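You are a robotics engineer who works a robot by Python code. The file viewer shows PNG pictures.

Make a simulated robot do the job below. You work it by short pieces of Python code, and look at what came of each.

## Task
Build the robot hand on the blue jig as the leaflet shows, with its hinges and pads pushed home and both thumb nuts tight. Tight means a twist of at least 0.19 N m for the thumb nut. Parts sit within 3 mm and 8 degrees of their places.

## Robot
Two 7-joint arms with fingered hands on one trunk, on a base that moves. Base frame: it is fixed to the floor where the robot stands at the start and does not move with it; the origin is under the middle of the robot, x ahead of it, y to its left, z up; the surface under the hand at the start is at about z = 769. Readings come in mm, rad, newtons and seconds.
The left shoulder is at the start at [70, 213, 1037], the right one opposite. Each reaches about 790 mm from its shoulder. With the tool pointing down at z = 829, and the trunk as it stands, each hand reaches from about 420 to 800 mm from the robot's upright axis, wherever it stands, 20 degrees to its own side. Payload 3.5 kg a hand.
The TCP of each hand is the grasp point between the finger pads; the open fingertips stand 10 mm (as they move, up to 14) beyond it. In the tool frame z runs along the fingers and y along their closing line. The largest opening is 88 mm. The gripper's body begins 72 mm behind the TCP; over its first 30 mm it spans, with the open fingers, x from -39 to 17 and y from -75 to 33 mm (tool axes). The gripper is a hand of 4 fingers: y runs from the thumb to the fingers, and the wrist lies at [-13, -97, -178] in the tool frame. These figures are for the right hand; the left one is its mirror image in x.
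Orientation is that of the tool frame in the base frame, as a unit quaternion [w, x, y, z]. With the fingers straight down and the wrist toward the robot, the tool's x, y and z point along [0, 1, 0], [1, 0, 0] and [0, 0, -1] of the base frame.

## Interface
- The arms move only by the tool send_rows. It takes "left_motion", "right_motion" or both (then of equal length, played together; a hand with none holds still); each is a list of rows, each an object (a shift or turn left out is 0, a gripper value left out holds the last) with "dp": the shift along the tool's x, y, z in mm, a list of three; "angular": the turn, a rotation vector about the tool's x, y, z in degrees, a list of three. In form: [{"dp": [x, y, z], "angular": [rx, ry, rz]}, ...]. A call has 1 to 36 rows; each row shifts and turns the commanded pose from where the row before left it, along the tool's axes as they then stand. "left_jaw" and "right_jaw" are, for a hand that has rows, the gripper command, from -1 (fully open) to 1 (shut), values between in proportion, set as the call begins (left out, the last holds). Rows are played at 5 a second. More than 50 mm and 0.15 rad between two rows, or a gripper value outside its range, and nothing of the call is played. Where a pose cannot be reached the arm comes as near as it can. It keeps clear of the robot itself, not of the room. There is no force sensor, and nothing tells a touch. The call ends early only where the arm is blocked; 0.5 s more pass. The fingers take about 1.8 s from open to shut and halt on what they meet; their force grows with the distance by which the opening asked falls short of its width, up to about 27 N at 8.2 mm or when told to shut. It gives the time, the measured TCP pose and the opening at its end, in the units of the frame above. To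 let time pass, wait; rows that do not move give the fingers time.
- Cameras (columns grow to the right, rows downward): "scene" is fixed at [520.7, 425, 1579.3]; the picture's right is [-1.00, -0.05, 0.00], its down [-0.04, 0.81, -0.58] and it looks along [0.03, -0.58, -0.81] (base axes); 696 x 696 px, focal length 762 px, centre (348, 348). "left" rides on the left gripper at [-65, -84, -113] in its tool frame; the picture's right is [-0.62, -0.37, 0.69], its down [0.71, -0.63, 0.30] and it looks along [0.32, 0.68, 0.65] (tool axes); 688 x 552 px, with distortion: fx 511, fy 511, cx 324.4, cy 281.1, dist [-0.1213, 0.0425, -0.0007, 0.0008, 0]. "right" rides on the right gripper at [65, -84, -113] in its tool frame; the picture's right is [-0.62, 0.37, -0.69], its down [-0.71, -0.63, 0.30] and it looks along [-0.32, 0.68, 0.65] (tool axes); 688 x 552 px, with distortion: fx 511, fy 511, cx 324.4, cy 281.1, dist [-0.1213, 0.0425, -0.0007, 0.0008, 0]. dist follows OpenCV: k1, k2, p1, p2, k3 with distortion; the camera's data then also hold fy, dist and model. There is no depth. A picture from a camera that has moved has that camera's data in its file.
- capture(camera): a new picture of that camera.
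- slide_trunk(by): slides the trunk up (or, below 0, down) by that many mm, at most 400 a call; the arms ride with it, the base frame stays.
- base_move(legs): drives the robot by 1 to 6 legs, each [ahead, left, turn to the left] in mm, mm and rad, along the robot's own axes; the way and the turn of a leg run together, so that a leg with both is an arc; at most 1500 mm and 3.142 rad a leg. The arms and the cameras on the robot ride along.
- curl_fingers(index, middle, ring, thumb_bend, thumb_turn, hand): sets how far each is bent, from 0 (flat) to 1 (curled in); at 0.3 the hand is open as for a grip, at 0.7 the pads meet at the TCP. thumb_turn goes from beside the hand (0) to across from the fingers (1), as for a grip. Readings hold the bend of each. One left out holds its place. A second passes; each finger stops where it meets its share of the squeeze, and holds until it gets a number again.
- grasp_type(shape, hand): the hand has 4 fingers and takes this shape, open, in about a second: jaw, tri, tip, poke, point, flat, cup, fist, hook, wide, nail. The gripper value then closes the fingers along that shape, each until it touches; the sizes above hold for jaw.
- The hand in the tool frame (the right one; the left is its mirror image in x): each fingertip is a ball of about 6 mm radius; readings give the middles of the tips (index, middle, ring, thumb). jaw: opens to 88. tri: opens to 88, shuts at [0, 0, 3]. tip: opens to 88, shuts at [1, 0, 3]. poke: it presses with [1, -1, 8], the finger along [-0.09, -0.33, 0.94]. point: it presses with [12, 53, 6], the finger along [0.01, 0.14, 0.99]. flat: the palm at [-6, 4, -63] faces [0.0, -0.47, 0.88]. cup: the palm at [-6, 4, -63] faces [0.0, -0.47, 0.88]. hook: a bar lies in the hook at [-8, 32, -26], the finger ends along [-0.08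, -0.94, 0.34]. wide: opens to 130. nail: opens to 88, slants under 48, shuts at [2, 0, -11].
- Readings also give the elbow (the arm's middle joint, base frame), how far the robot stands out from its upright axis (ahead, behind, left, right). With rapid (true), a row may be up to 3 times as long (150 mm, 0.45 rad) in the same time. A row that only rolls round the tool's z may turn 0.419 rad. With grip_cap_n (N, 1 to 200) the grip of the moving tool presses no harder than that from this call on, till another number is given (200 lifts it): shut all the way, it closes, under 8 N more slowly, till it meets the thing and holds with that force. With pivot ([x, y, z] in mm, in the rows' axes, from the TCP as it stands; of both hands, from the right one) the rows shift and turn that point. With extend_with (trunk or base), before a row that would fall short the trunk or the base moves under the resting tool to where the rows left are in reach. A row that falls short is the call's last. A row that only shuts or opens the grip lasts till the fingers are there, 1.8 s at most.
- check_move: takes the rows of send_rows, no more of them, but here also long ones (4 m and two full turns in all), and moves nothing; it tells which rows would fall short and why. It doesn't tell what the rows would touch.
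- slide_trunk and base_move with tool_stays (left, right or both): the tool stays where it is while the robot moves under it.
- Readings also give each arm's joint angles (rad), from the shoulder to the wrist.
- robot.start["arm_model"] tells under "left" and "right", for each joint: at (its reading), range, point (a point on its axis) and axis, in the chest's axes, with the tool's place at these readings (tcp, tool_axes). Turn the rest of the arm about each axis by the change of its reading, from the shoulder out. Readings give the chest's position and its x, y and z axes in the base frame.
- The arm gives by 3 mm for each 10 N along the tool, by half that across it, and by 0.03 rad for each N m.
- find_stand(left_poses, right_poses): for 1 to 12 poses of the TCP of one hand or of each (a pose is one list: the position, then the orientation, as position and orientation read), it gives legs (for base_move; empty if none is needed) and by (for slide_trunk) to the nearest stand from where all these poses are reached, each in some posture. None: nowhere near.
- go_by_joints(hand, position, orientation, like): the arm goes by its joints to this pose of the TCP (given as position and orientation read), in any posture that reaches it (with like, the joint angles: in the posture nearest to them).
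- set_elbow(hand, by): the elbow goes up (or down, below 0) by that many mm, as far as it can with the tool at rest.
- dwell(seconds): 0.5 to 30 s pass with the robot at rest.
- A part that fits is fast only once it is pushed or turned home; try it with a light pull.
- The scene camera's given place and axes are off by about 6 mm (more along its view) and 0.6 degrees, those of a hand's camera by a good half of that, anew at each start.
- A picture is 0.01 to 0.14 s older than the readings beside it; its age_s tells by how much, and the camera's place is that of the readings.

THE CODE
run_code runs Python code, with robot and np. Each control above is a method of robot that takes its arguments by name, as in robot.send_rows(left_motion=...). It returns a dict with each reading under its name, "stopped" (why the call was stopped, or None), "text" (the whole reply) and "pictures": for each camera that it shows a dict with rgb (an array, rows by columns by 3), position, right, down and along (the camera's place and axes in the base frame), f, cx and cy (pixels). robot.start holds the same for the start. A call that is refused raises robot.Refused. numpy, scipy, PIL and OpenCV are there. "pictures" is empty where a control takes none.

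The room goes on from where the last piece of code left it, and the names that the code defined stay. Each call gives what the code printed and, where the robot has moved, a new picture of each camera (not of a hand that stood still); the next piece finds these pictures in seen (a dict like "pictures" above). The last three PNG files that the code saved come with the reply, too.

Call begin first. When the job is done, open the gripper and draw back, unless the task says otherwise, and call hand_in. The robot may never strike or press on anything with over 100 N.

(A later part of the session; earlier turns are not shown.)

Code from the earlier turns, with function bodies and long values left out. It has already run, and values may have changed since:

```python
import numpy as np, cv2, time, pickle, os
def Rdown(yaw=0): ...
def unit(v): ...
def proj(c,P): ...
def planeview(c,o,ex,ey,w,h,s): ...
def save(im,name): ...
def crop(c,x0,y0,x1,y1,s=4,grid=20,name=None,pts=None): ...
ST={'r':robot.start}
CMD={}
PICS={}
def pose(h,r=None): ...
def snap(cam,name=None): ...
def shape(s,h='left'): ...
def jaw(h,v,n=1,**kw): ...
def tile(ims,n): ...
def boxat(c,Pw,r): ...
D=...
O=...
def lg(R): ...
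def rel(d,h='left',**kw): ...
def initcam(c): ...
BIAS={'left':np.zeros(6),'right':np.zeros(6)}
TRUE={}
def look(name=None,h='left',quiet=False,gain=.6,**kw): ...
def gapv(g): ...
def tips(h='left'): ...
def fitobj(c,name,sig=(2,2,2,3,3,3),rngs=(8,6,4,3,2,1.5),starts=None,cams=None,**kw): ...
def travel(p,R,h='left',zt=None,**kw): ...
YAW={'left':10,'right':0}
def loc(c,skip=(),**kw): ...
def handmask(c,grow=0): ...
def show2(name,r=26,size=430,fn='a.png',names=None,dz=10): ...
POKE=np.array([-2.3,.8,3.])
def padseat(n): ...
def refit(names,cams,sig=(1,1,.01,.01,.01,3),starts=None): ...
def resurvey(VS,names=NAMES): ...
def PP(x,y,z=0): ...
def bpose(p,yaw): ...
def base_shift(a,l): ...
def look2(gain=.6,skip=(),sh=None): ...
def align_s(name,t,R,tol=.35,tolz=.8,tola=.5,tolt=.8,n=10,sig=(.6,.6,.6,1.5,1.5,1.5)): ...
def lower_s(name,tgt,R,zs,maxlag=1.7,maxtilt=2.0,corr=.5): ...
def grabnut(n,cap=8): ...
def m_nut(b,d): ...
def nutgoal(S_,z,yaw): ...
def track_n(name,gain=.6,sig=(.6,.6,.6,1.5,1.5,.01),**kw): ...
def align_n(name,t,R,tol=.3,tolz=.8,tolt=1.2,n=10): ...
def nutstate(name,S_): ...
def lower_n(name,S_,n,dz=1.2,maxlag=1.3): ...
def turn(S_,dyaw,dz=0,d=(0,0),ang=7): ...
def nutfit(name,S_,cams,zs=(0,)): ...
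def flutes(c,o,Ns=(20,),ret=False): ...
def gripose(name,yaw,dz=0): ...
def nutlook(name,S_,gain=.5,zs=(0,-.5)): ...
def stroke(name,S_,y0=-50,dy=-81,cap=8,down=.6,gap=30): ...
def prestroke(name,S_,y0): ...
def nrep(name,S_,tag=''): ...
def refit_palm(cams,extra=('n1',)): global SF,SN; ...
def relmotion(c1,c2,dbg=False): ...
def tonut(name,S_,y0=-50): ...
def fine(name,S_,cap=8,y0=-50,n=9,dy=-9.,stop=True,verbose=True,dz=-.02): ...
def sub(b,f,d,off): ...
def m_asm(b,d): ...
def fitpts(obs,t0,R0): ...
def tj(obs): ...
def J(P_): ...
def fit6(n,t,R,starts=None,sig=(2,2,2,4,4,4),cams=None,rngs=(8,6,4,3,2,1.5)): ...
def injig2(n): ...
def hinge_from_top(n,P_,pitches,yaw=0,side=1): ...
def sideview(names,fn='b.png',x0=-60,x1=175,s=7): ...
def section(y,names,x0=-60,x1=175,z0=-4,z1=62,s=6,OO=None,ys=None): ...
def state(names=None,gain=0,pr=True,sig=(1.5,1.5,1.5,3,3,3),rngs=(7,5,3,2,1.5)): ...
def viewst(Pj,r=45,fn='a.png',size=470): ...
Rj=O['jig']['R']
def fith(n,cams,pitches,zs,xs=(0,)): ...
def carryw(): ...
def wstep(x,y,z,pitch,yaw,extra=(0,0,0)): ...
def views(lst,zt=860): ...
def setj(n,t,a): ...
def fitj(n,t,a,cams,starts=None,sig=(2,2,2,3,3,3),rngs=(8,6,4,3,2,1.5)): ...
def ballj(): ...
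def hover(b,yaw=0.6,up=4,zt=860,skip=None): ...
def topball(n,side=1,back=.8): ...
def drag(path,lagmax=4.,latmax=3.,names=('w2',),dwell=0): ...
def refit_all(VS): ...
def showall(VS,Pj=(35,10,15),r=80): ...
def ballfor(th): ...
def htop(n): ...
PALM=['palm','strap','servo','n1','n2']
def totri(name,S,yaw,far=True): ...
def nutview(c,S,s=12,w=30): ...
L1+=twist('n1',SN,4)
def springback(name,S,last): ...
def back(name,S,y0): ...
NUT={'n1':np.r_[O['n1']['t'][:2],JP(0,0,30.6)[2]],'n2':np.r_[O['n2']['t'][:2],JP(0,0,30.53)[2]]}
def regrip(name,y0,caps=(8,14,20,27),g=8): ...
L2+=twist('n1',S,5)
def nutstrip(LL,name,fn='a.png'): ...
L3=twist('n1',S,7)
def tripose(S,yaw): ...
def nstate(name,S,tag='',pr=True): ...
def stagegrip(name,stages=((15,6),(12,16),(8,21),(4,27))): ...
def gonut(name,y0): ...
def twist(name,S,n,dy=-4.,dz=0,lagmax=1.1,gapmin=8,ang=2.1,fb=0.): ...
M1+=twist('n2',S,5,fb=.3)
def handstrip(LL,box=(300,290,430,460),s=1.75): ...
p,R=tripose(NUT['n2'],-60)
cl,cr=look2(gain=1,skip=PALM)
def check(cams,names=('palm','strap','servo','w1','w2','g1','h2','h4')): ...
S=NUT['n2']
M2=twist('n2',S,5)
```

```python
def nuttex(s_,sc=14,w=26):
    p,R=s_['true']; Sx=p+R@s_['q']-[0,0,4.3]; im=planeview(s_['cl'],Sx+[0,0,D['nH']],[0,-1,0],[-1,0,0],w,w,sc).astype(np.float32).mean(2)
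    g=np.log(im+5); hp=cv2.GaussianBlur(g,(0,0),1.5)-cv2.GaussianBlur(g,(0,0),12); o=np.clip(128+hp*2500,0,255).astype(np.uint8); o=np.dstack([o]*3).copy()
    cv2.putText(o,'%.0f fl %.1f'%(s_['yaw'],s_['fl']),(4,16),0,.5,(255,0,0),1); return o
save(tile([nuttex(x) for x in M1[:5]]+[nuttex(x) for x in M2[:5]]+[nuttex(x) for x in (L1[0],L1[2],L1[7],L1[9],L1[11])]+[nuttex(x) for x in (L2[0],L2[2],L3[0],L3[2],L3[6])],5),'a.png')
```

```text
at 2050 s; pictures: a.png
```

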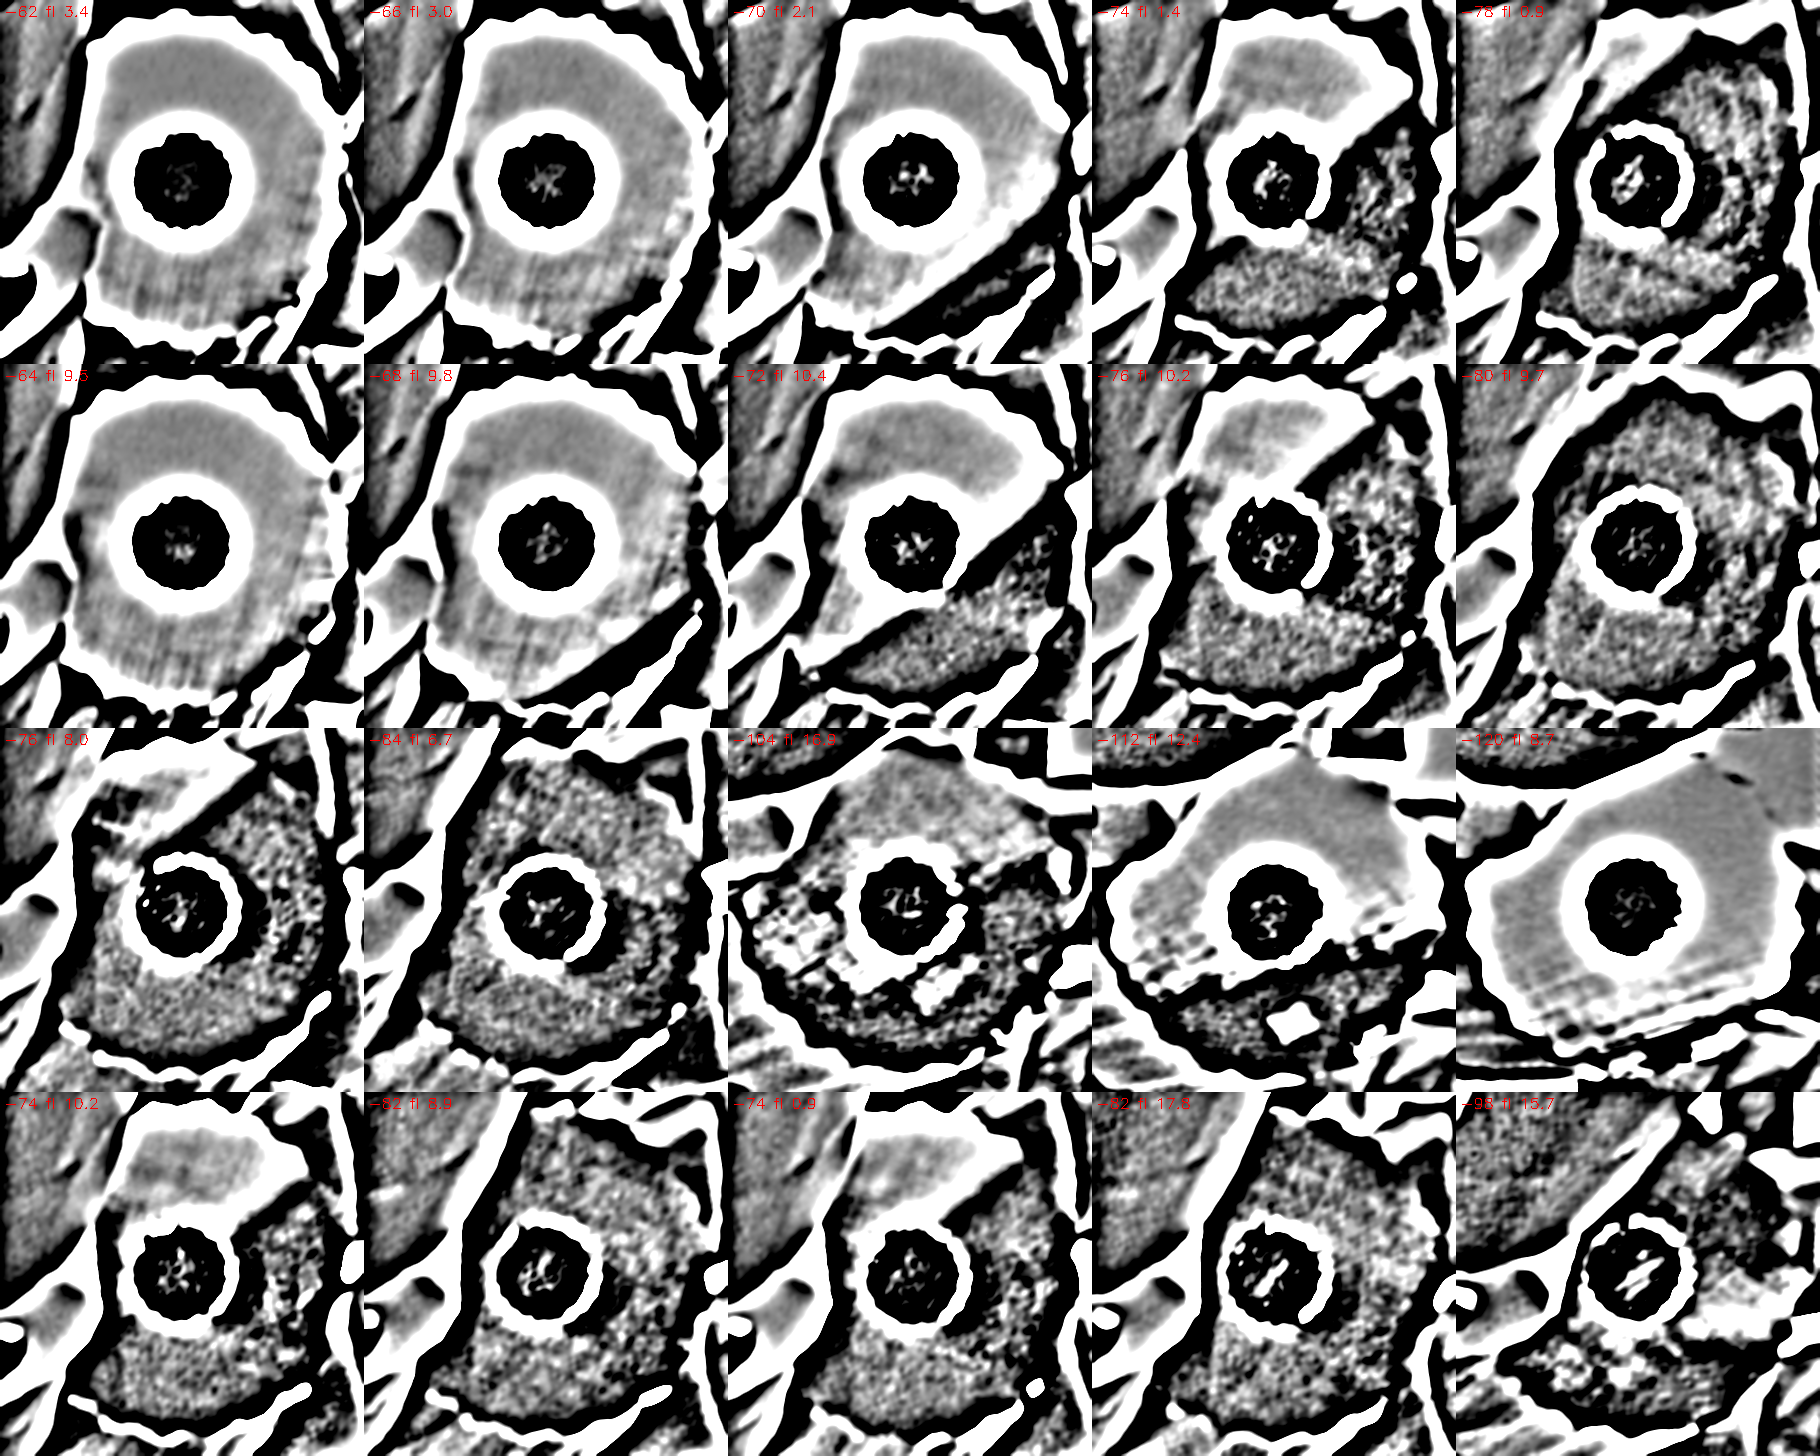

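```python
def tripose(S,yaw): R=Rdown(yaw); return S+[0,0,6.5]-R@np.array([-0.3,0.3,0]),R
def regrip(name,y0,stages=((15,6),(12,16),(8,21),(4,27))):
    S=NUT[name]; back(name,S,y0)
    cl,cr=look2(gain=1,skip=PALM)
    for n in NUT: nutfit(n,NUT[n],[cl,cr],(0,)); NUT[n][:2]=O[n]['t'][:2]
    totri(name,S,y0,far=False); return stagegrip(name,stages)
s=regrip('n2',-60); M3=twist('n2',S,4)
```

```text
palm [0.27 0.32 0.28] [ 0.12 -0.25 -0.43] strap [-27.74  -0.62  20.93] servo [-27.69   0.54   1.8 ] SN [483.55 350.33 771.98] SF [563.56 350.56 771.98]
  at [563.9  350.83 808.76] err [ 0.46 -0.07 -0.25] [-0.1   0.07  0.  ] tries 4 n (2652, 0.21)
 open   yaw -60 lag 0.00 tilt [ 0. -0.] arm [-0. -0. -0.] | dz 0.13 other 0.04 fl 9.3 (0.18) q [-0.6  0.2  1.8] | gap 30.7 [[-7.2, 19.9, 3.6], [7.9, 20.7, 2.9], [-0.1, -22.3, 1.6]]
 g15/6  yaw -60 lag 0.00 tilt [-0.03 -0.03] arm [ 0.2 -0.2 -0.6] | dz 0.08 other 0.10 fl 10.0 (0.21) q [-0.6 -0.1  1.2] | gap 17.0 [[-8.7, 14.0, 3.8], [8.6, 14.1, 3.2], [-0.2, -15.9, 1.0]]
 g12/16 yaw -60 lag 0.02 tilt [-0.   -0.01] arm [ 0.2 -0.5 -0.3] | dz 0.12 other 0.10 fl 9.9 (0.19) q [-0.7  0.3  0.9] | gap 15.5 [[-7.8, 13.9, 2.8], [8.1, 13.2, 3.4], [-0.8, -14.1, 1.8]]
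 g8/21  yaw -60 lag 0.01 tilt [-0.01 -0.  ] arm [ 0.2 -0.4 -0.4] | dz 0.10 other 0.10 fl 10.0 (0.19) q [-0.7  0.3  0.9] | gap 14.7 [[-7.8, 13.9, 2.8], [8.7, 12.3, 2.8], [-0.8, -14.1, 1.8]]
 g4/27  yaw -60 lag 0.27 tilt [ 0.07 -0.16] arm [ 2.6  0.  -0.3] | dz 0.10 other 0.03 fl 10.2 (0.20) q [-3.4  0.   0.9] | gap 10.7 [[-14.6, 10.0, 2.0], [4.3, 12.7, 1.7], [-2.8, -14.2, 2.0]]
        yaw -64 lag 0.15 tilt [-0.1  -0.07] arm [ 0.6 -0.6 -0.5] | dz 0.12 other 0.08 fl 10.2 (0.22) q [-1.4  0.7  1. ] | gap 10.9 [[-10.4, 12.1, 3.1], [8.3, 11.6, 2.7], [-2.6, -13.6, 1.9]]
        yaw -68 lag -0.06 tilt [0.17 0.18] arm [-0.3 -0.9 -0.6] | dz -0.03 other 0.13 fl 10.8 (0.25) q [-0.8  0.5  1.3] | gap 11.6 [[-6.1, 14.5, 4.0], [8.3, 11.6, 2.7], [-3.3, -13.3, 1.6]]
        yaw -72 lag 0.40 tilt [ 0.16 -0.13] arm [-0.1 -1.6 -0.4] | dz 0.14 other 0.10 fl 9.9 (0.17) q [-0.8  1.5  0.9] | gap 9.9 [[-14.1, 9.7, 3.0], [9.2, 11.4, 3.0], [-2.7, -11.5, 2.2]]
        yaw -76 lag 0.39 tilt [ 0.05 -0.34] arm [ 1.6 -0.4 -0.8] | dz 0.29 other 0.09 fl 9.1 (0.22) q [-2.7  0.2  1.1] | gap 11.7 [[-6.8, 14.6, 3.9], [7.2, 9.8, 1.7], [-4.7, -14.0, 2.3]]
at 2060 s; pictures: scene, left
```

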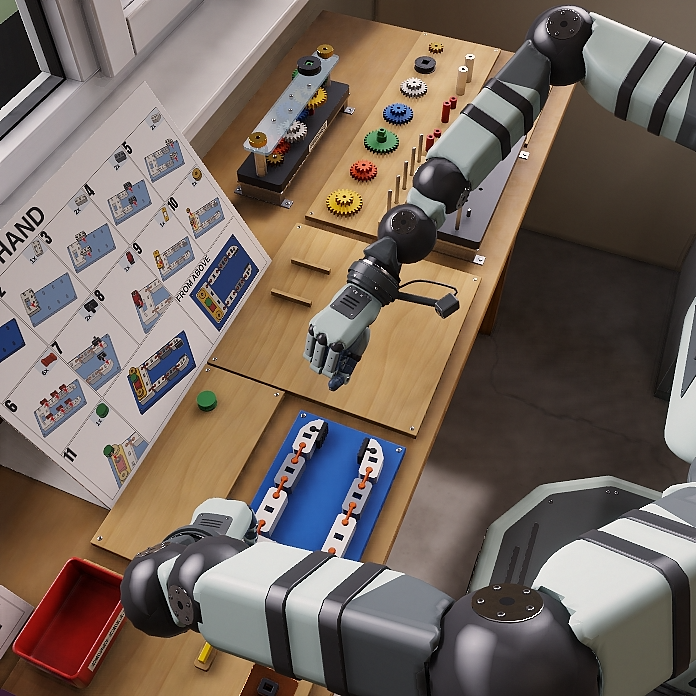

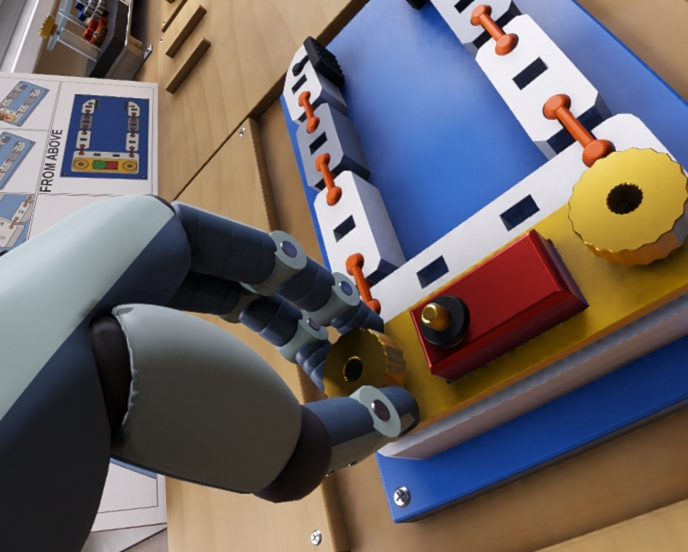

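```python
jaw('left',gapv(30)); s=nstate('n2',S,'open')
cl,cr=look2(gain=1,skip=PALM); check([cl,cr],('palm',))
save(tile(handstrip(M3)+handstrip(M2),8),'a.png')
```

```text
open   yaw -76 lag 0.15 tilt [ 0.   -0.14] arm [-1.3 -0.8 -0.5] | dz -0.49 other 0.05 fl 9.5 (0.20) q [ 0.  -0.1  1.6] | gap 29.0 [[-7.6, 21.0, 4.6], [6.8, 21.3, 3.9], [-0.4, -22.4, 3.1]]
  palm [[0.24, -0.17, 0.33], [0.09, 0.26, 0.6]] (440, 656)
   n1 [-26.47 -40.34  30.69] flute 0.5
   n2 [-26.89  39.81  29.96] flute 9.5
at 2062 s; pictures: scene, left, a.png
```

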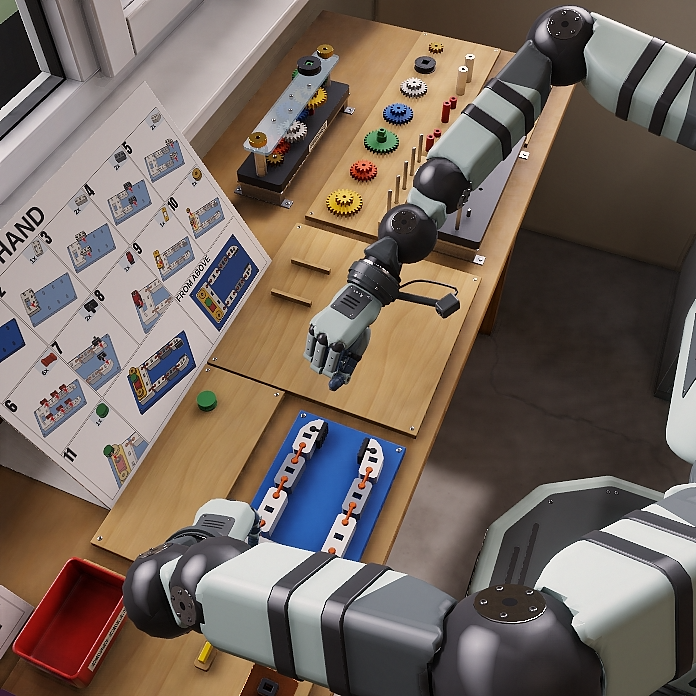

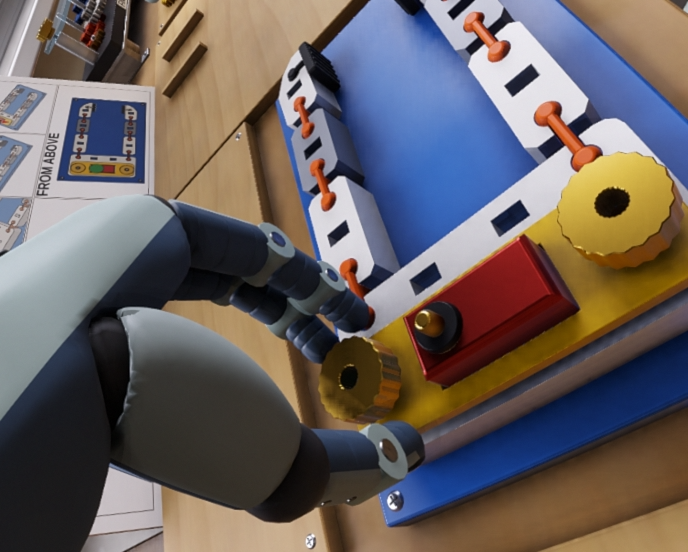

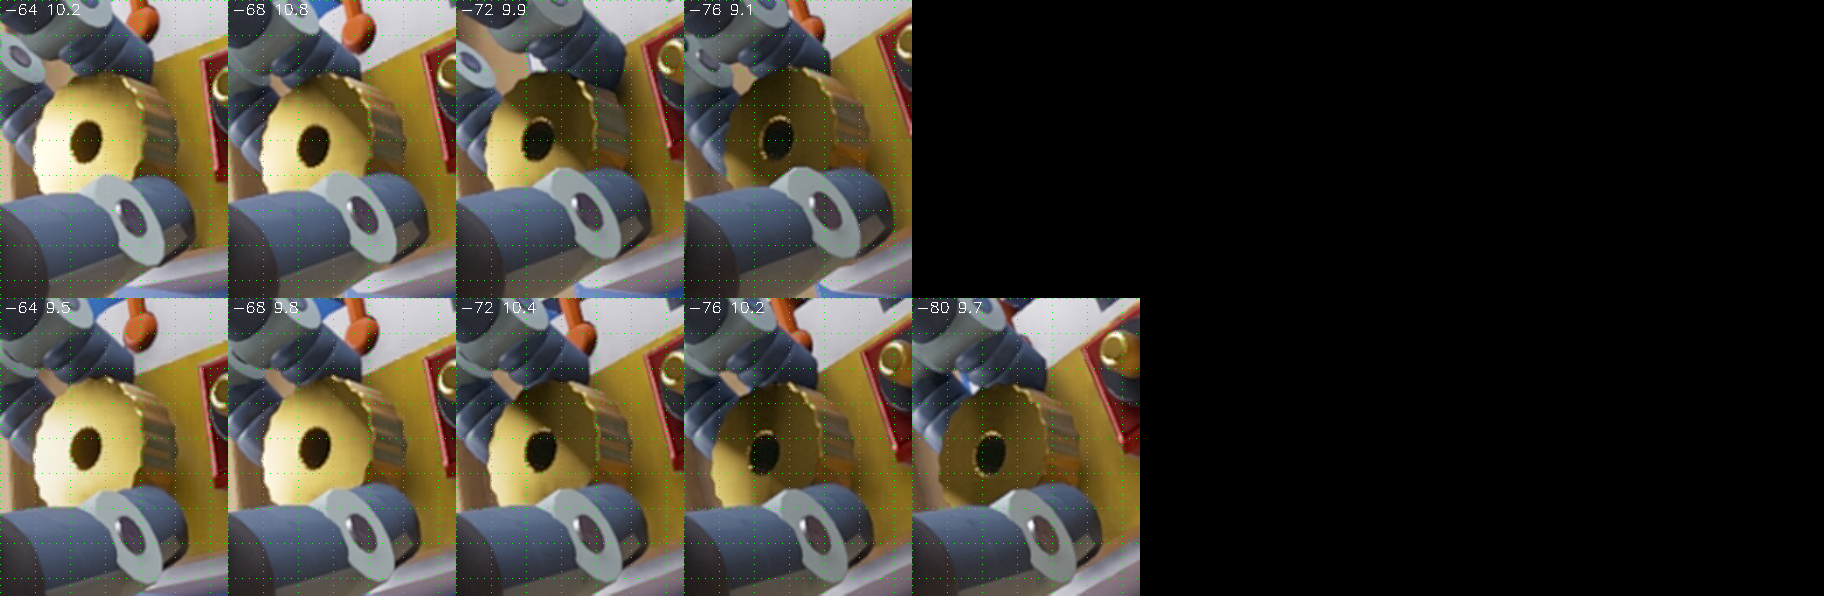

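```python
HIST={'n1':[],'n2':[]}
def quick(name,y0,dy=-24,stages=((15,6),(12,16),(8,21)),ang=8.1):
    S=NUT[name]; s=regrip(name,y0,stages); py=injig2('palm')[1][2]
    T=s['T']
    if abs(T[0][0]-T[1][0])>18.5 or np.hypot(*s['et'][:2])>2: 
        print('  grip not clean'); jaw('left',gapv(30)); return None
    Rr0=pose('left')[1]@CMD['left'][1].T
    turn(S,dy,0,ang=ang); r=ST['r']; Rr1=pose('left')[1]@CMD['left'][1].T; T=tips(); c=snap('left')
    if abs(T[3][0])>6 or T[3][1]>-9 or T[3][2]<-2: print('THUMB SLIPPED',T.tolist()); raise RuntimeError('slip')
    jaw('left',gapv(30)); Rr2=pose('left')[1]@CMD['left'][1].T
    b=nstate(name,S,'open'); c['mask']=handmask(c); initcam(c); p,R=loc(c,skip=PALM); ea=lg(R@CMD['left'][1].T)-BIAS['left'][3:]
    cl,cr=PICS['l2']; t,a=injig2('palm'); fitobj(None,'palm',(.5,.5,.2,.3,.3,1.5),rngs=(4,3,2,1.5),cams=[cl,cr]); py2=injig2('palm')[1][2]
    print('  loaded tips',T[[0,1,3]].tolist(),'gap',r['left_finger_gap'],'| lag seen %.2f spring %.2f | readings lag %.2f spring %.2f | flute %.1f -> %.1f, palm yaw %.1f -> %.1f z %.2f'%(ea[2],ea[2]-b['ea'][2],lg(Rr1@Rr0.T)[2],lg(Rr1@Rr2.T)[2],s['fl'],b['fl'],py,py2,injig2('palm')[0][2]))
    HIST[name].append((s,c,b)); return b
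b=quick('n2',-60)
```

```text
palm [ 0.26 -0.14  0.33] [0.09 0.26 0.57] strap [-27.62  -0.6   20.94] servo [-27.65   0.41   1.75] SN [482.62 349.62 771.98] SF [562.61 351.25 771.98]
  at [562.65 351.16 809.36] err [-0.04 -0.23  0.35] [-0.12  0.2  -0.15] tries 1 n (2730, 0.2)
 open   yaw -60 lag -0.00 tilt [-0.  0.] arm [0. 0. 0.] | dz 0.12 other 0.08 fl 8.8 (0.18) q [-0.2  0.   2.3] | gap 29.4 [[-7.6, 21.0, 4.6], [7.6, 20.4, 2.6], [-0.4, -22.4, 3.1]]
 g15/6  yaw -60 lag -0.02 tilt [-0.02 -0.02] arm [ 0.5 -0.2 -0.7] | dz 0.11 other 0.12 fl 9.0 (0.23) q [-0.4  0.1  1.7] | gap 17.3 [[-8.5, 14.6, 3.8], [7.4, 15.0, 2.8], [0.1, -16.3, 1.6]]
 g12/16 yaw -60 lag -0.03 tilt [-0.02  0.04] arm [ 0.4 -0.6 -0.3] | dz 0.04 other 0.19 fl 9.2 (0.21) q [-0.1  0.5  1.4] | gap 16.0 [[-8.5, 14.6, 3.8], [7.8, 13.2, 1.6], [-0.3, -14.4, 1.1]]
 g8/21  yaw -60 lag 0.02 tilt [-0.    0.02] arm [ 0.5 -0.7 -0.4] | dz -0.00 other 0.28 fl 9.4 (0.20) q [-0.2  0.8  1.5] | gap 15.1 [[-8.5, 14.6, 3.8], [8.0, 13.4, 3.2], [-0.3, -14.4, 1.1]]
 open   yaw -84 lag -0.08 tilt [0.12 0.07] arm [-0.5 -1.5 -0.8] | dz -0.03 other 0.02 fl 7.4 (0.18) q [0.2 1.3 2. ] | gap 31.9 [[-7.4, 20.9, 3.7], [7.1, 21.2, 2.4], [-0.7, -21.9, 2.6]]
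  loaded tips [[-7.7, 12.9, 3.9], [9.3, 12.1, 1.6], [-4.3, -13.6, 2.8]] gap 14.6 | lag seen -0.08 spring -0.00 | readings lag -0.01 spring 0.00 | flute 9.4 -> 7.4, palm yaw 0.6 -> 0.0 z 0.35
at 2070 s; pictures: scene, left
```

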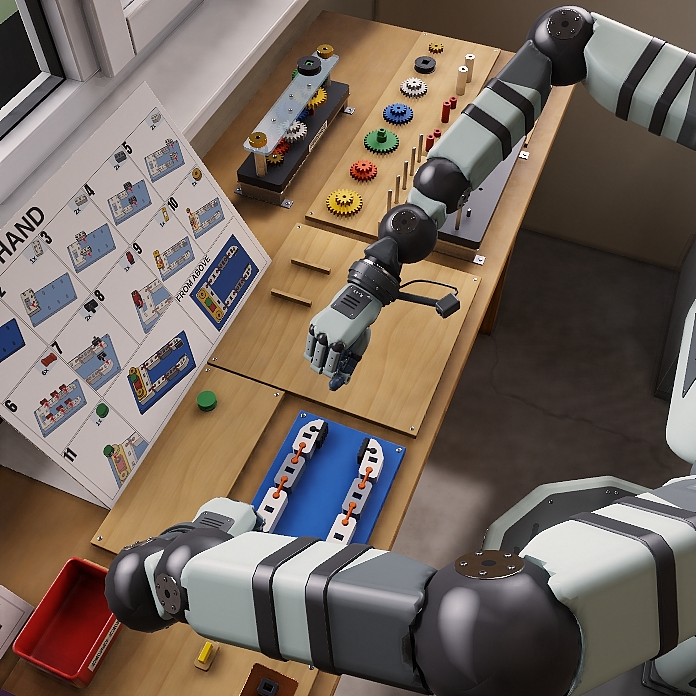

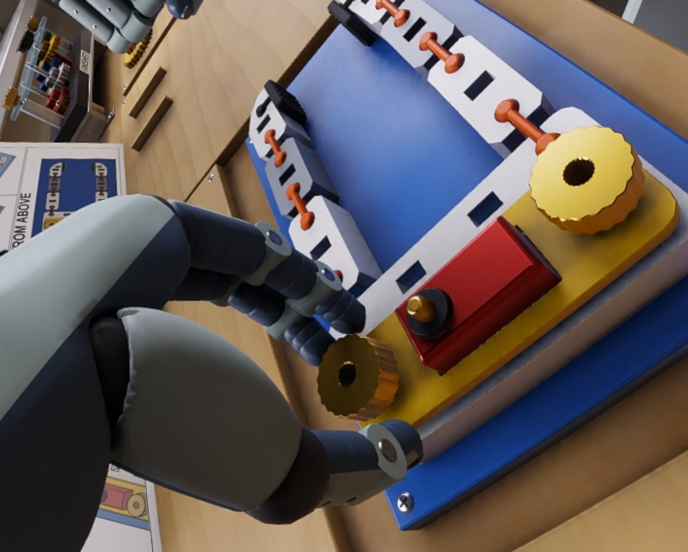

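```python
back('n2',S,-63); s=nstate('n2',S,'open')
def texdir(s_):
    p,R=s_['true']; Sx=p+R@s_['q']-[0,0,4.3]; sc=14; im=planeview(s_['cl'],Sx+[0,0,D['nH']],[0,-1,0],[-1,0,0],26,26,sc).astype(np.float32).mean(2)
    g=np.log(im+5); hp=cv2.GaussianBlur(g,(0,0),1.5)-cv2.GaussianBlur(g,(0,0),6); Y,X=np.mgrid[:hp.shape[0],:hp.shape[1]]; X=(X-182)/sc; Y=(Y-182)/sc; r=np.hypot(X,Y)
    m=(r>5.6)&(r<9.8)&(Y>2)&(X>-5); best=[]
    for a in np.arange(-45,135,1.):
        u=X*np.cos(np.radians(a))+Y*np.sin(np.radians(a)); k=np.round(u[m]*7).astype(int); k-=k.min(); sm=np.bincount(k,hp[m]); n=np.bincount(k); best.append((sm**2/np.maximum(n,1)).sum())
    best=np.array(best); return np.argmax(best)-45, round(best.max()/np.median(best),1)
LL=[M1[0],M1[1],M2[0],M2[1],M3[0],HIST['n2'][0][0],s]
print([texdir(x) for x in LL]); save(tile([nuttex(x) for x in LL],4),'a.png')
```

```text
palm [-0.03 -0.2   0.35] [ 0.07  0.16 -0.04] strap [-27.91  -0.39  20.92] servo [-27.8    0.47   1.8 ] SN [482.83 350.34 771.98] SF [562.84 351.12 771.98]
 open   yaw -63 lag 0.00 tilt [ 0.02 -0.01] arm [-0.  -0.  -0.1] | dz 0.11 other 0.03 fl 8.0 (0.18) q [-0.  -1.6  1.2] | gap 31.1 [[-7.4, 20.9, 3.7], [7.1, 21.2, 2.4], [-0.7, -21.9, 2.6]]
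[(np.int64(14), np.float64(2.3)), (np.int64(18), np.float64(1.7)), (np.int64(17), np.float64(1.9)), (np.int64(55), np.float64(13.6)), (np.int64(17), np.float64(3.3)), (np.int64(10), np.float64(2.3)), (np.int64(15), np.float64(3.7))]
at 2071 s; pictures: scene, left, a.png
```

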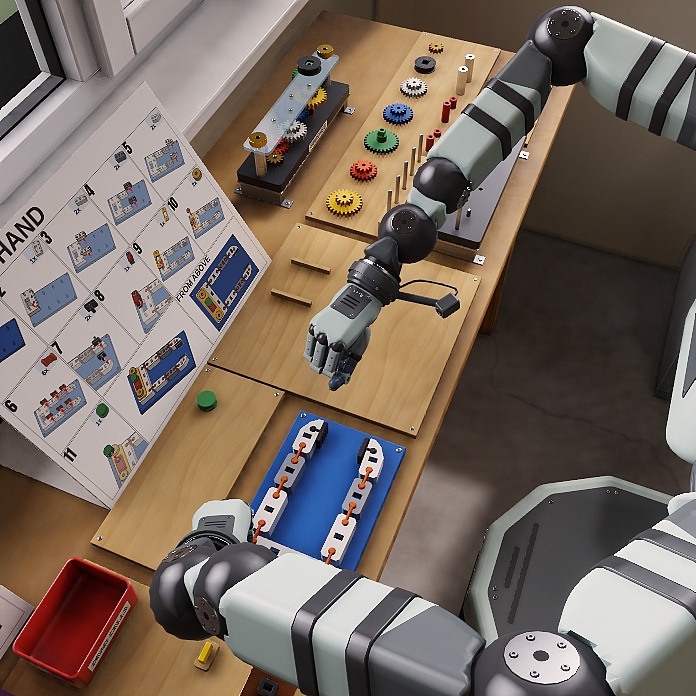

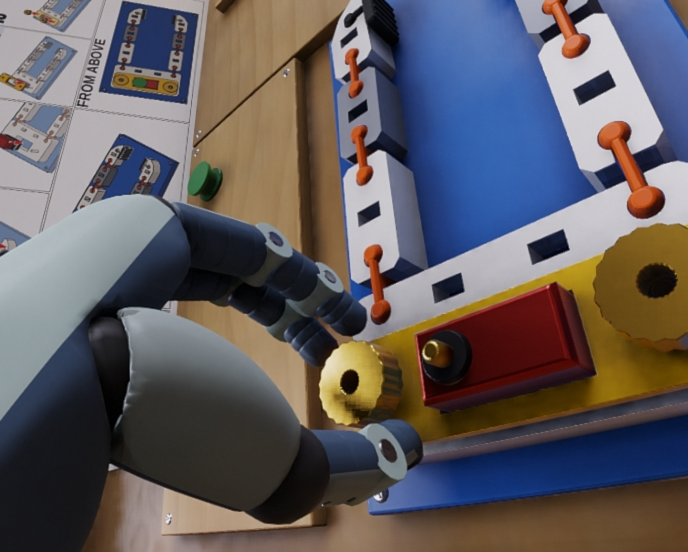

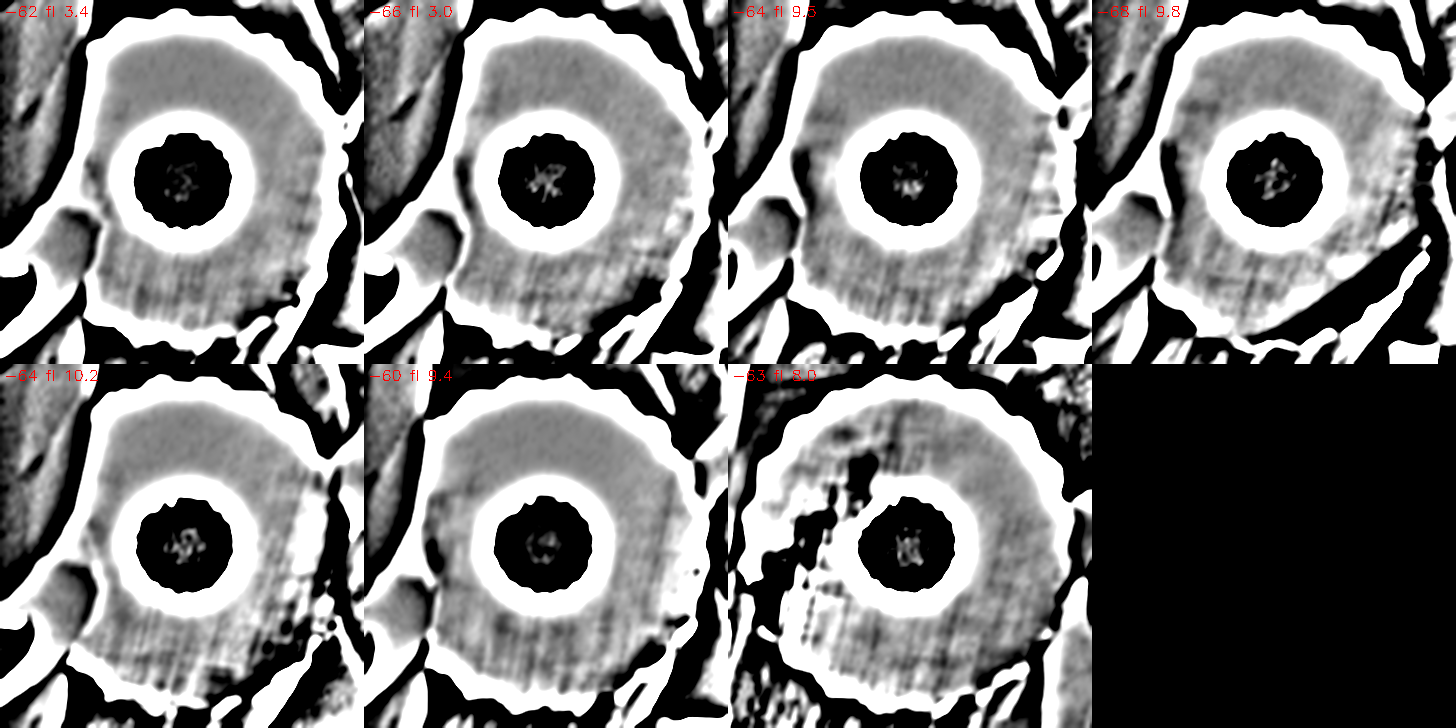

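```python
rel((0,0,10),step=4); rel((0,0,25),step=10); shape('poke'); jaw('left',-1,grip_cap_n=200)
def nutpt(name,ang,r): 
    c=J(NUT[name]); return np.array([c[0]+r*np.cos(np.radians(ang)),c[1]+r*np.sin(np.radians(ang)),c[2]+D['nH']+6])
def dstate(name,tag='',pr=True):
    S=NUT[name]; cl,cr=look2(gain=0,skip=PALM); nutfit(name,S,[cl,cr],(0,1.)); f=flutes(cl,O[name]); p,R=TRUE['left']
    e=Rj.T@(p-CMD['left'][0]-BIAS['left'][:3]); F=-e/np.array([.15,.15,.3]); T=tips()[0]; b=ballj()-J(O[name]['t']); r=np.hypot(*b[:2]); tq=-(b[0]*F[1]-b[1]*F[0])/1000
    other='n1' if name=='n2' else 'n2'; nutfit(other,NUT[other],[cl,cr],(0,1.5))
    s=dict(e=e,F=F,b=b,r=r,tq=tq,fl=f[0]%18,fs=f[1],dz=O[name]['t'][2]-S[2],oz=O[other]['t'][2]-NUT[other][2],cl=cl,cr=cr,T=T,yaw=YAW['left'],true=TRUE['left'],q=R.T@(O[name]['t']+[0,0,4.3]-p),ea=lg(R@CMD['left'][1].T)-BIAS['left'][3:])
    if pr: print(' %-6s F %s | ball r %.1f ang %.0f h %.1f | twist %.3f | fl %.1f (%.2f) dz %.2f other %.2f xy %s | tip %s'%(tag,F.round(0),r,np.degrees(np.arctan2(b[1],b[0])),b[2]-D['nH'],tq,s['fl'],s['fs'],s['dz'],s['oz'],(O[name]['t']-S)[:2].round(1),T.tolist()))
    return s
b=nutpt('n2',22,8.8); hover(b,yaw=0.6,up=3,zt=850)
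cl,cr=look2(gain=1,skip=PALM); check([cl,cr],('palm',)); s=dstate('n2','hover'); show2('n2',r=35,dz=8)
```

```text
at [568.71 346.11 821.73] err [-0.32  0.11  0.14] [-0.26 -0.19  0.  ] tries 3 n (1284, 0.3)
  ball [-18.9  42.5  48.4]
  palm [[-0.12, -0.16, 0.28], [0.09, -0.06, -0.02]] (432, 551)
code158:18: RuntimeWarning: invalid value encountered in scalar divide
  Z={N:(r_*np.exp(1j*N*th_)).sum()*2/len(th_) for N in Ns}
   n1 [-26.41 -40.34  30.8 ] flute nan
   n2 [-26.94  39.69  30.72] flute 7.9
 hover  F [-0.  0.  0.] | ball r 8.5 ang 19 h 9.1 | twist -0.000 | fl 8.0 (0.17) dz 0.19 other 0.19 xy [0. 0.] | tip [-3.1, -3.1, 1.4]
at 2081 s; pictures: scene, left, a.png
```

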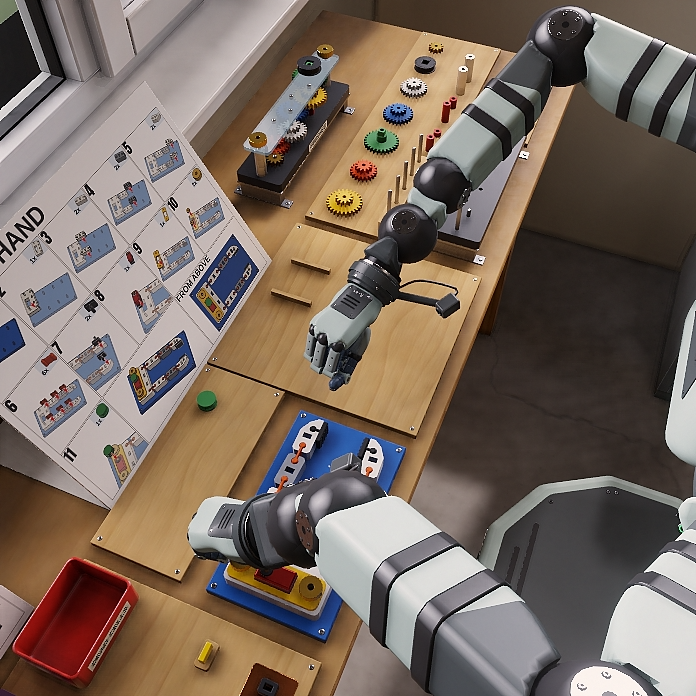

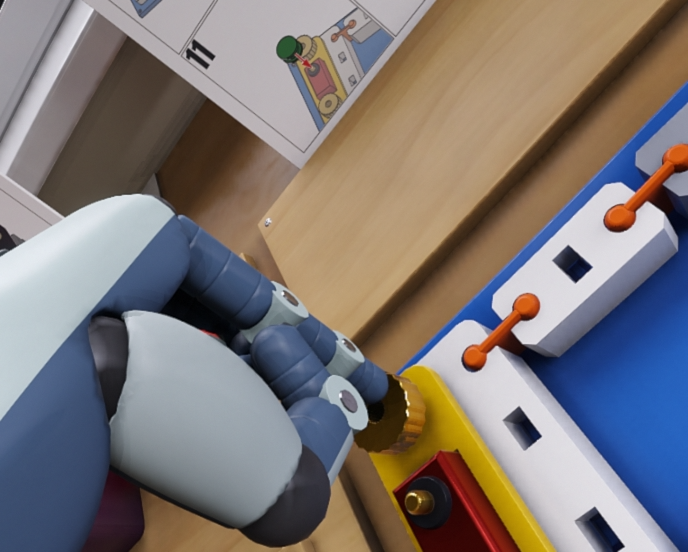

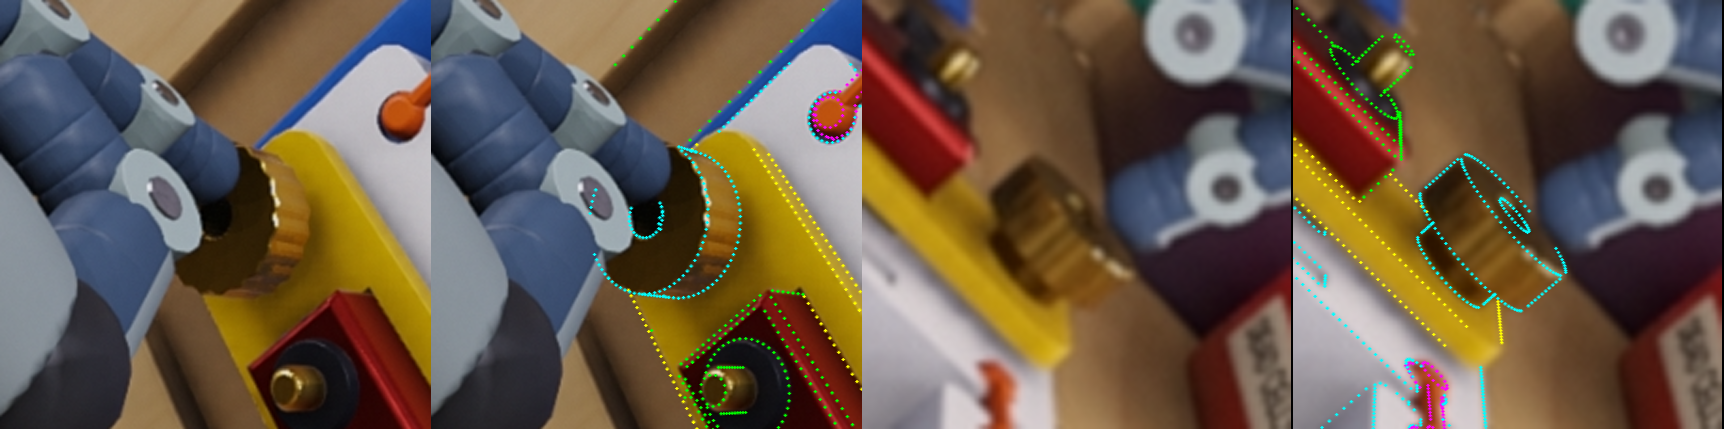

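```python
def showball(cands,r=14,size=620,fn='a.png'):
    p,R=TRUE['left']; ims=[]
    for c in PICS['l2']:
        P0=p+R@np.array(cands[0],float); b=[int(v) for v in boxat(c,P0,r)]; sc=size/(b[2]-b[0]); im=crop(c,*b,sc,grid=0); im=np.clip((im/255.)**.7*255,0,255).astype(np.uint8)
        for T_,col in zip(cands,[(0,255,0),(255,0,255),(255,255,0)]):
            Pw=p+R@np.array(T_,float); d=unit(Pw-c['position']); u=unit(np.cross(d,[0,0,1.])); v=np.cross(d,u); a=np.radians(np.arange(0,360,8))
            for q in proj(c,Pw+6*(np.cos(a)[:,None]*u+np.sin(a)[:,None]*v)): cv2.circle(im,(int((q[0]-b[0]+.5)*sc),int((q[1]-b[1]+.5)*sc)),2,col,-1)
        ims.append(im)
    save(tile(ims,2),fn)
showball([(-1,-1,2),tips()[0],POKE])
```

```text
at 2081 s; pictures: a.png
```

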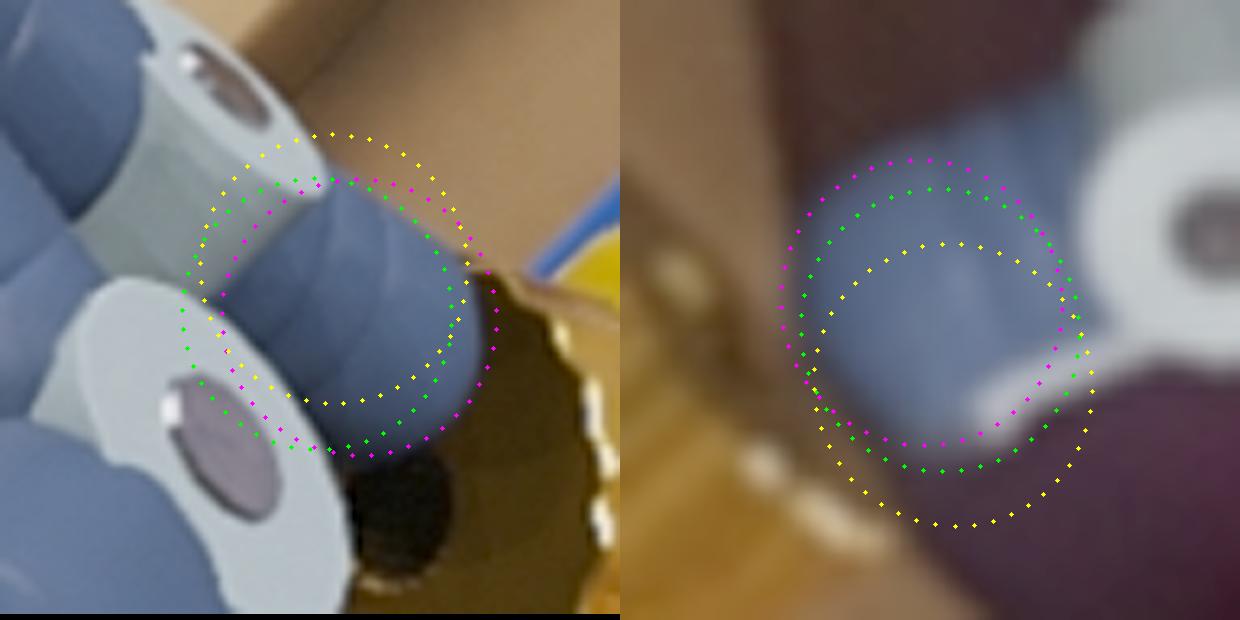

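```python
def jmove(d,step=1.5): rel(Rj@np.array(d,float),step=step,check=False)
jmove((0,0,-3.2)); s=dstate('n2','touch')
for i in range(4):
    jmove((0,0,-2)); s=dstate('n2','press')
    if s['F'][2]<-18 or s['r']>10.6 or s['r']<6.5: break
DL=[s]
if 6.5<s['r']<10.6:
    for i in range(5):
        jmove((0,-1.2,0)); s=dstate('n2','drag'); DL.append(s)
        if s['r']>10.8 or s['r']<6.3 or s['b'][2]-D['nH']<3: break
show2('n2',r=35,dz=8)
```

```text
touch  F [-0. -7. -1.] | ball r 8.1 ang 32 h 6.7 | twist 0.049 | fl 8.5 (0.16) dz 0.14 other 0.50 xy [0.2 0.1] | tip [-1.8, -2.5, 0.8]
 press  F [-4. -1. -9.] | ball r 8.7 ang 23 h 6.2 | twist -0.008 | fl 8.4 (0.16) dz 0.19 other 0.51 xy [0.5 0.1] | tip [-2.4, -2.1, 1.8]
 press  F [ -5.  -5. -16.] | ball r 8.9 ang 36 h 7.6 | twist 0.010 | fl 8.6 (0.17) dz 0.14 other 0.51 xy [ 0.6 -0. ] | tip [-1.6, -0.9, 0.4]
 press  F [ -5.  -4. -22.] | ball r 10.0 ang 37 h 7.0 | twist -0.004 | fl 8.5 (0.17) dz 0.13 other 0.49 xy [ 0.6 -0. ] | tip [-2.3, 0.2, 0.8]
 drag   F [ -5. -11. -22.] | ball r 10.0 ang 37 h 7.0 | twist 0.059 | fl 8.5 (0.19) dz 0.19 other 0.51 xy [ 0.6 -0. ] | tip [-2.3, 0.2, 0.8]
 drag   F [ -7. -10. -24.] | ball r 8.2 ang 32 h 6.0 | twist 0.042 | fl 8.3 (0.13) dz 0.17 other 0.46 xy [ 0.6 -0. ] | tip [-1.1, -0.2, 2.5]
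 drag   F [ -7. -17. -24.] | ball r 8.2 ang 31 h 6.1 | twist 0.092 | fl 8.3 (0.14) dz 0.10 other 0.39 xy [ 0.5 -0. ] | tip [-1.1, -0.2, 2.5]
 drag   F [ -8. -22. -25.] | ball r 8.1 ang 28 h 6.2 | twist 0.126 | fl 7.6 (0.13) dz 0.09 other 0.40 xy [ 0.4 -0.1] | tip [-1.1, -0.2, 2.5]
 drag   F [ -9. -29. -24.] | ball r 8.3 ang 29 h 6.1 | twist 0.173 | fl 7.6 (0.14) dz 0.08 other 0.32 xy [ 0.1 -0.2] | tip [-1.1, -0.2, 2.5]
at 2088 s; pictures: scene, a.png
```

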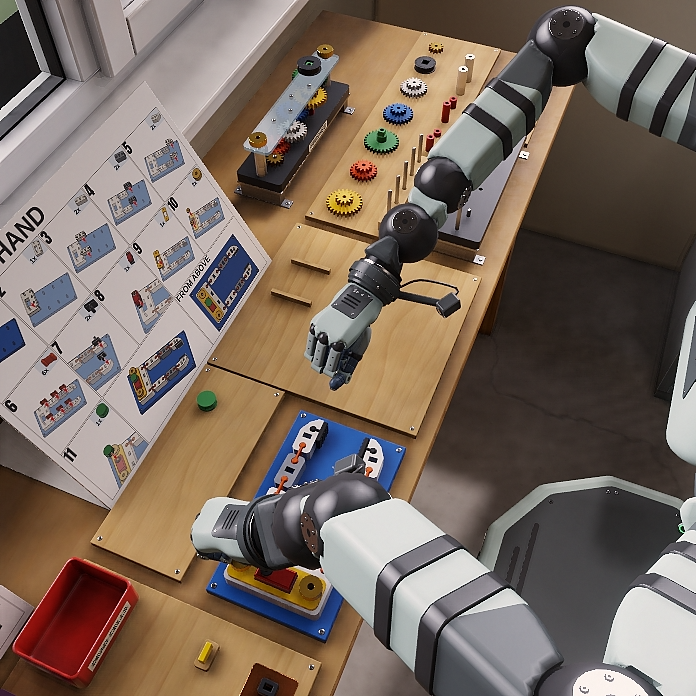

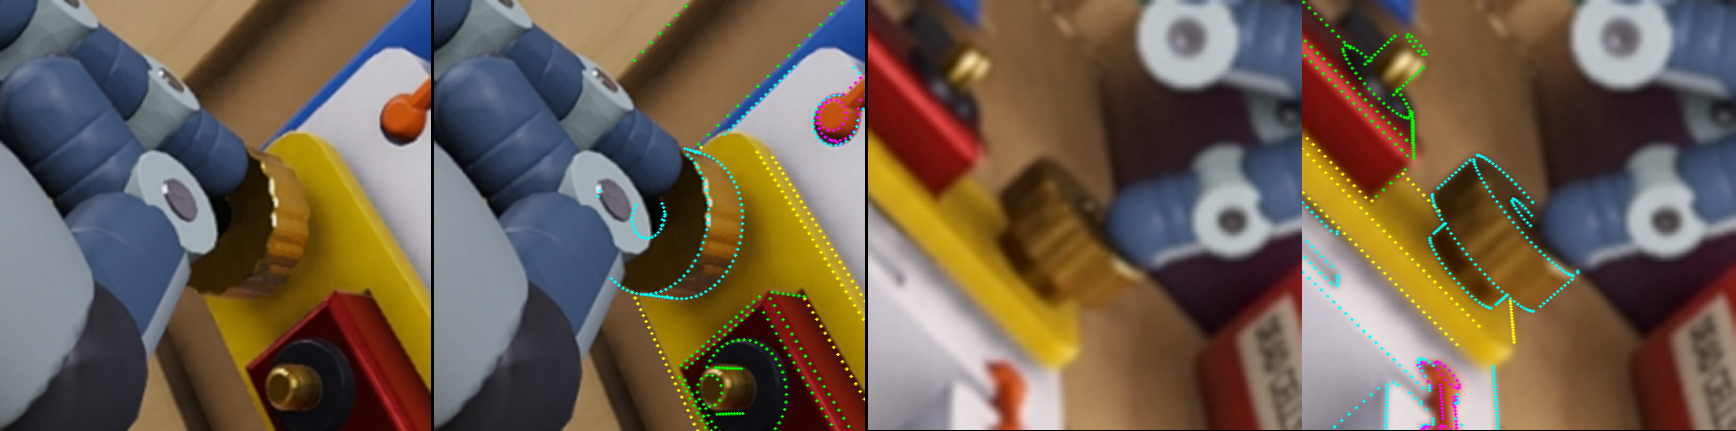

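```python
def ok(s): return 6.3<s['r']<10.9 and s['b'][2]-D['nH']>3 and s['dz']<.7 and s['oz']<1.0 and np.linalg.norm(s['F'])<62
for d in [(0.6,0,-1.6),(0.6,0,-1.6),(1.0,0,0),(1.0,0,0)]:
    jmove(d); s=dstate('n2','step'); DL.append(s)
    if not ok(s): print('stop'); break
```

```text
step   F [ -5. -43. -27.] | ball r 8.9 ang 23 h 6.7 | twist 0.337 | fl 8.5 (0.17) dz 0.13 other 0.11 xy [ 0.  -0.2] | tip [-2.2, -2.9, 1.2]
 step   F [ -5. -40. -29.] | ball r 10.0 ang 1 h 7.8 | twist 0.392 | fl 8.6 (0.16) dz 0.09 other 0.03 xy [-0.1 -0.2] | tip [-3.3, -5.7, -1.1]
 step   F [-12. -26. -22.] | ball r 13.5 ang -16 h 6.1 | twist 0.379 | fl 8.2 (0.14) dz 0.17 other 0.08 xy [-0.1  0. ] | tip [-4.1, -7.7, -1.5]
stop
at 2090 s; pictures: scene, left
```

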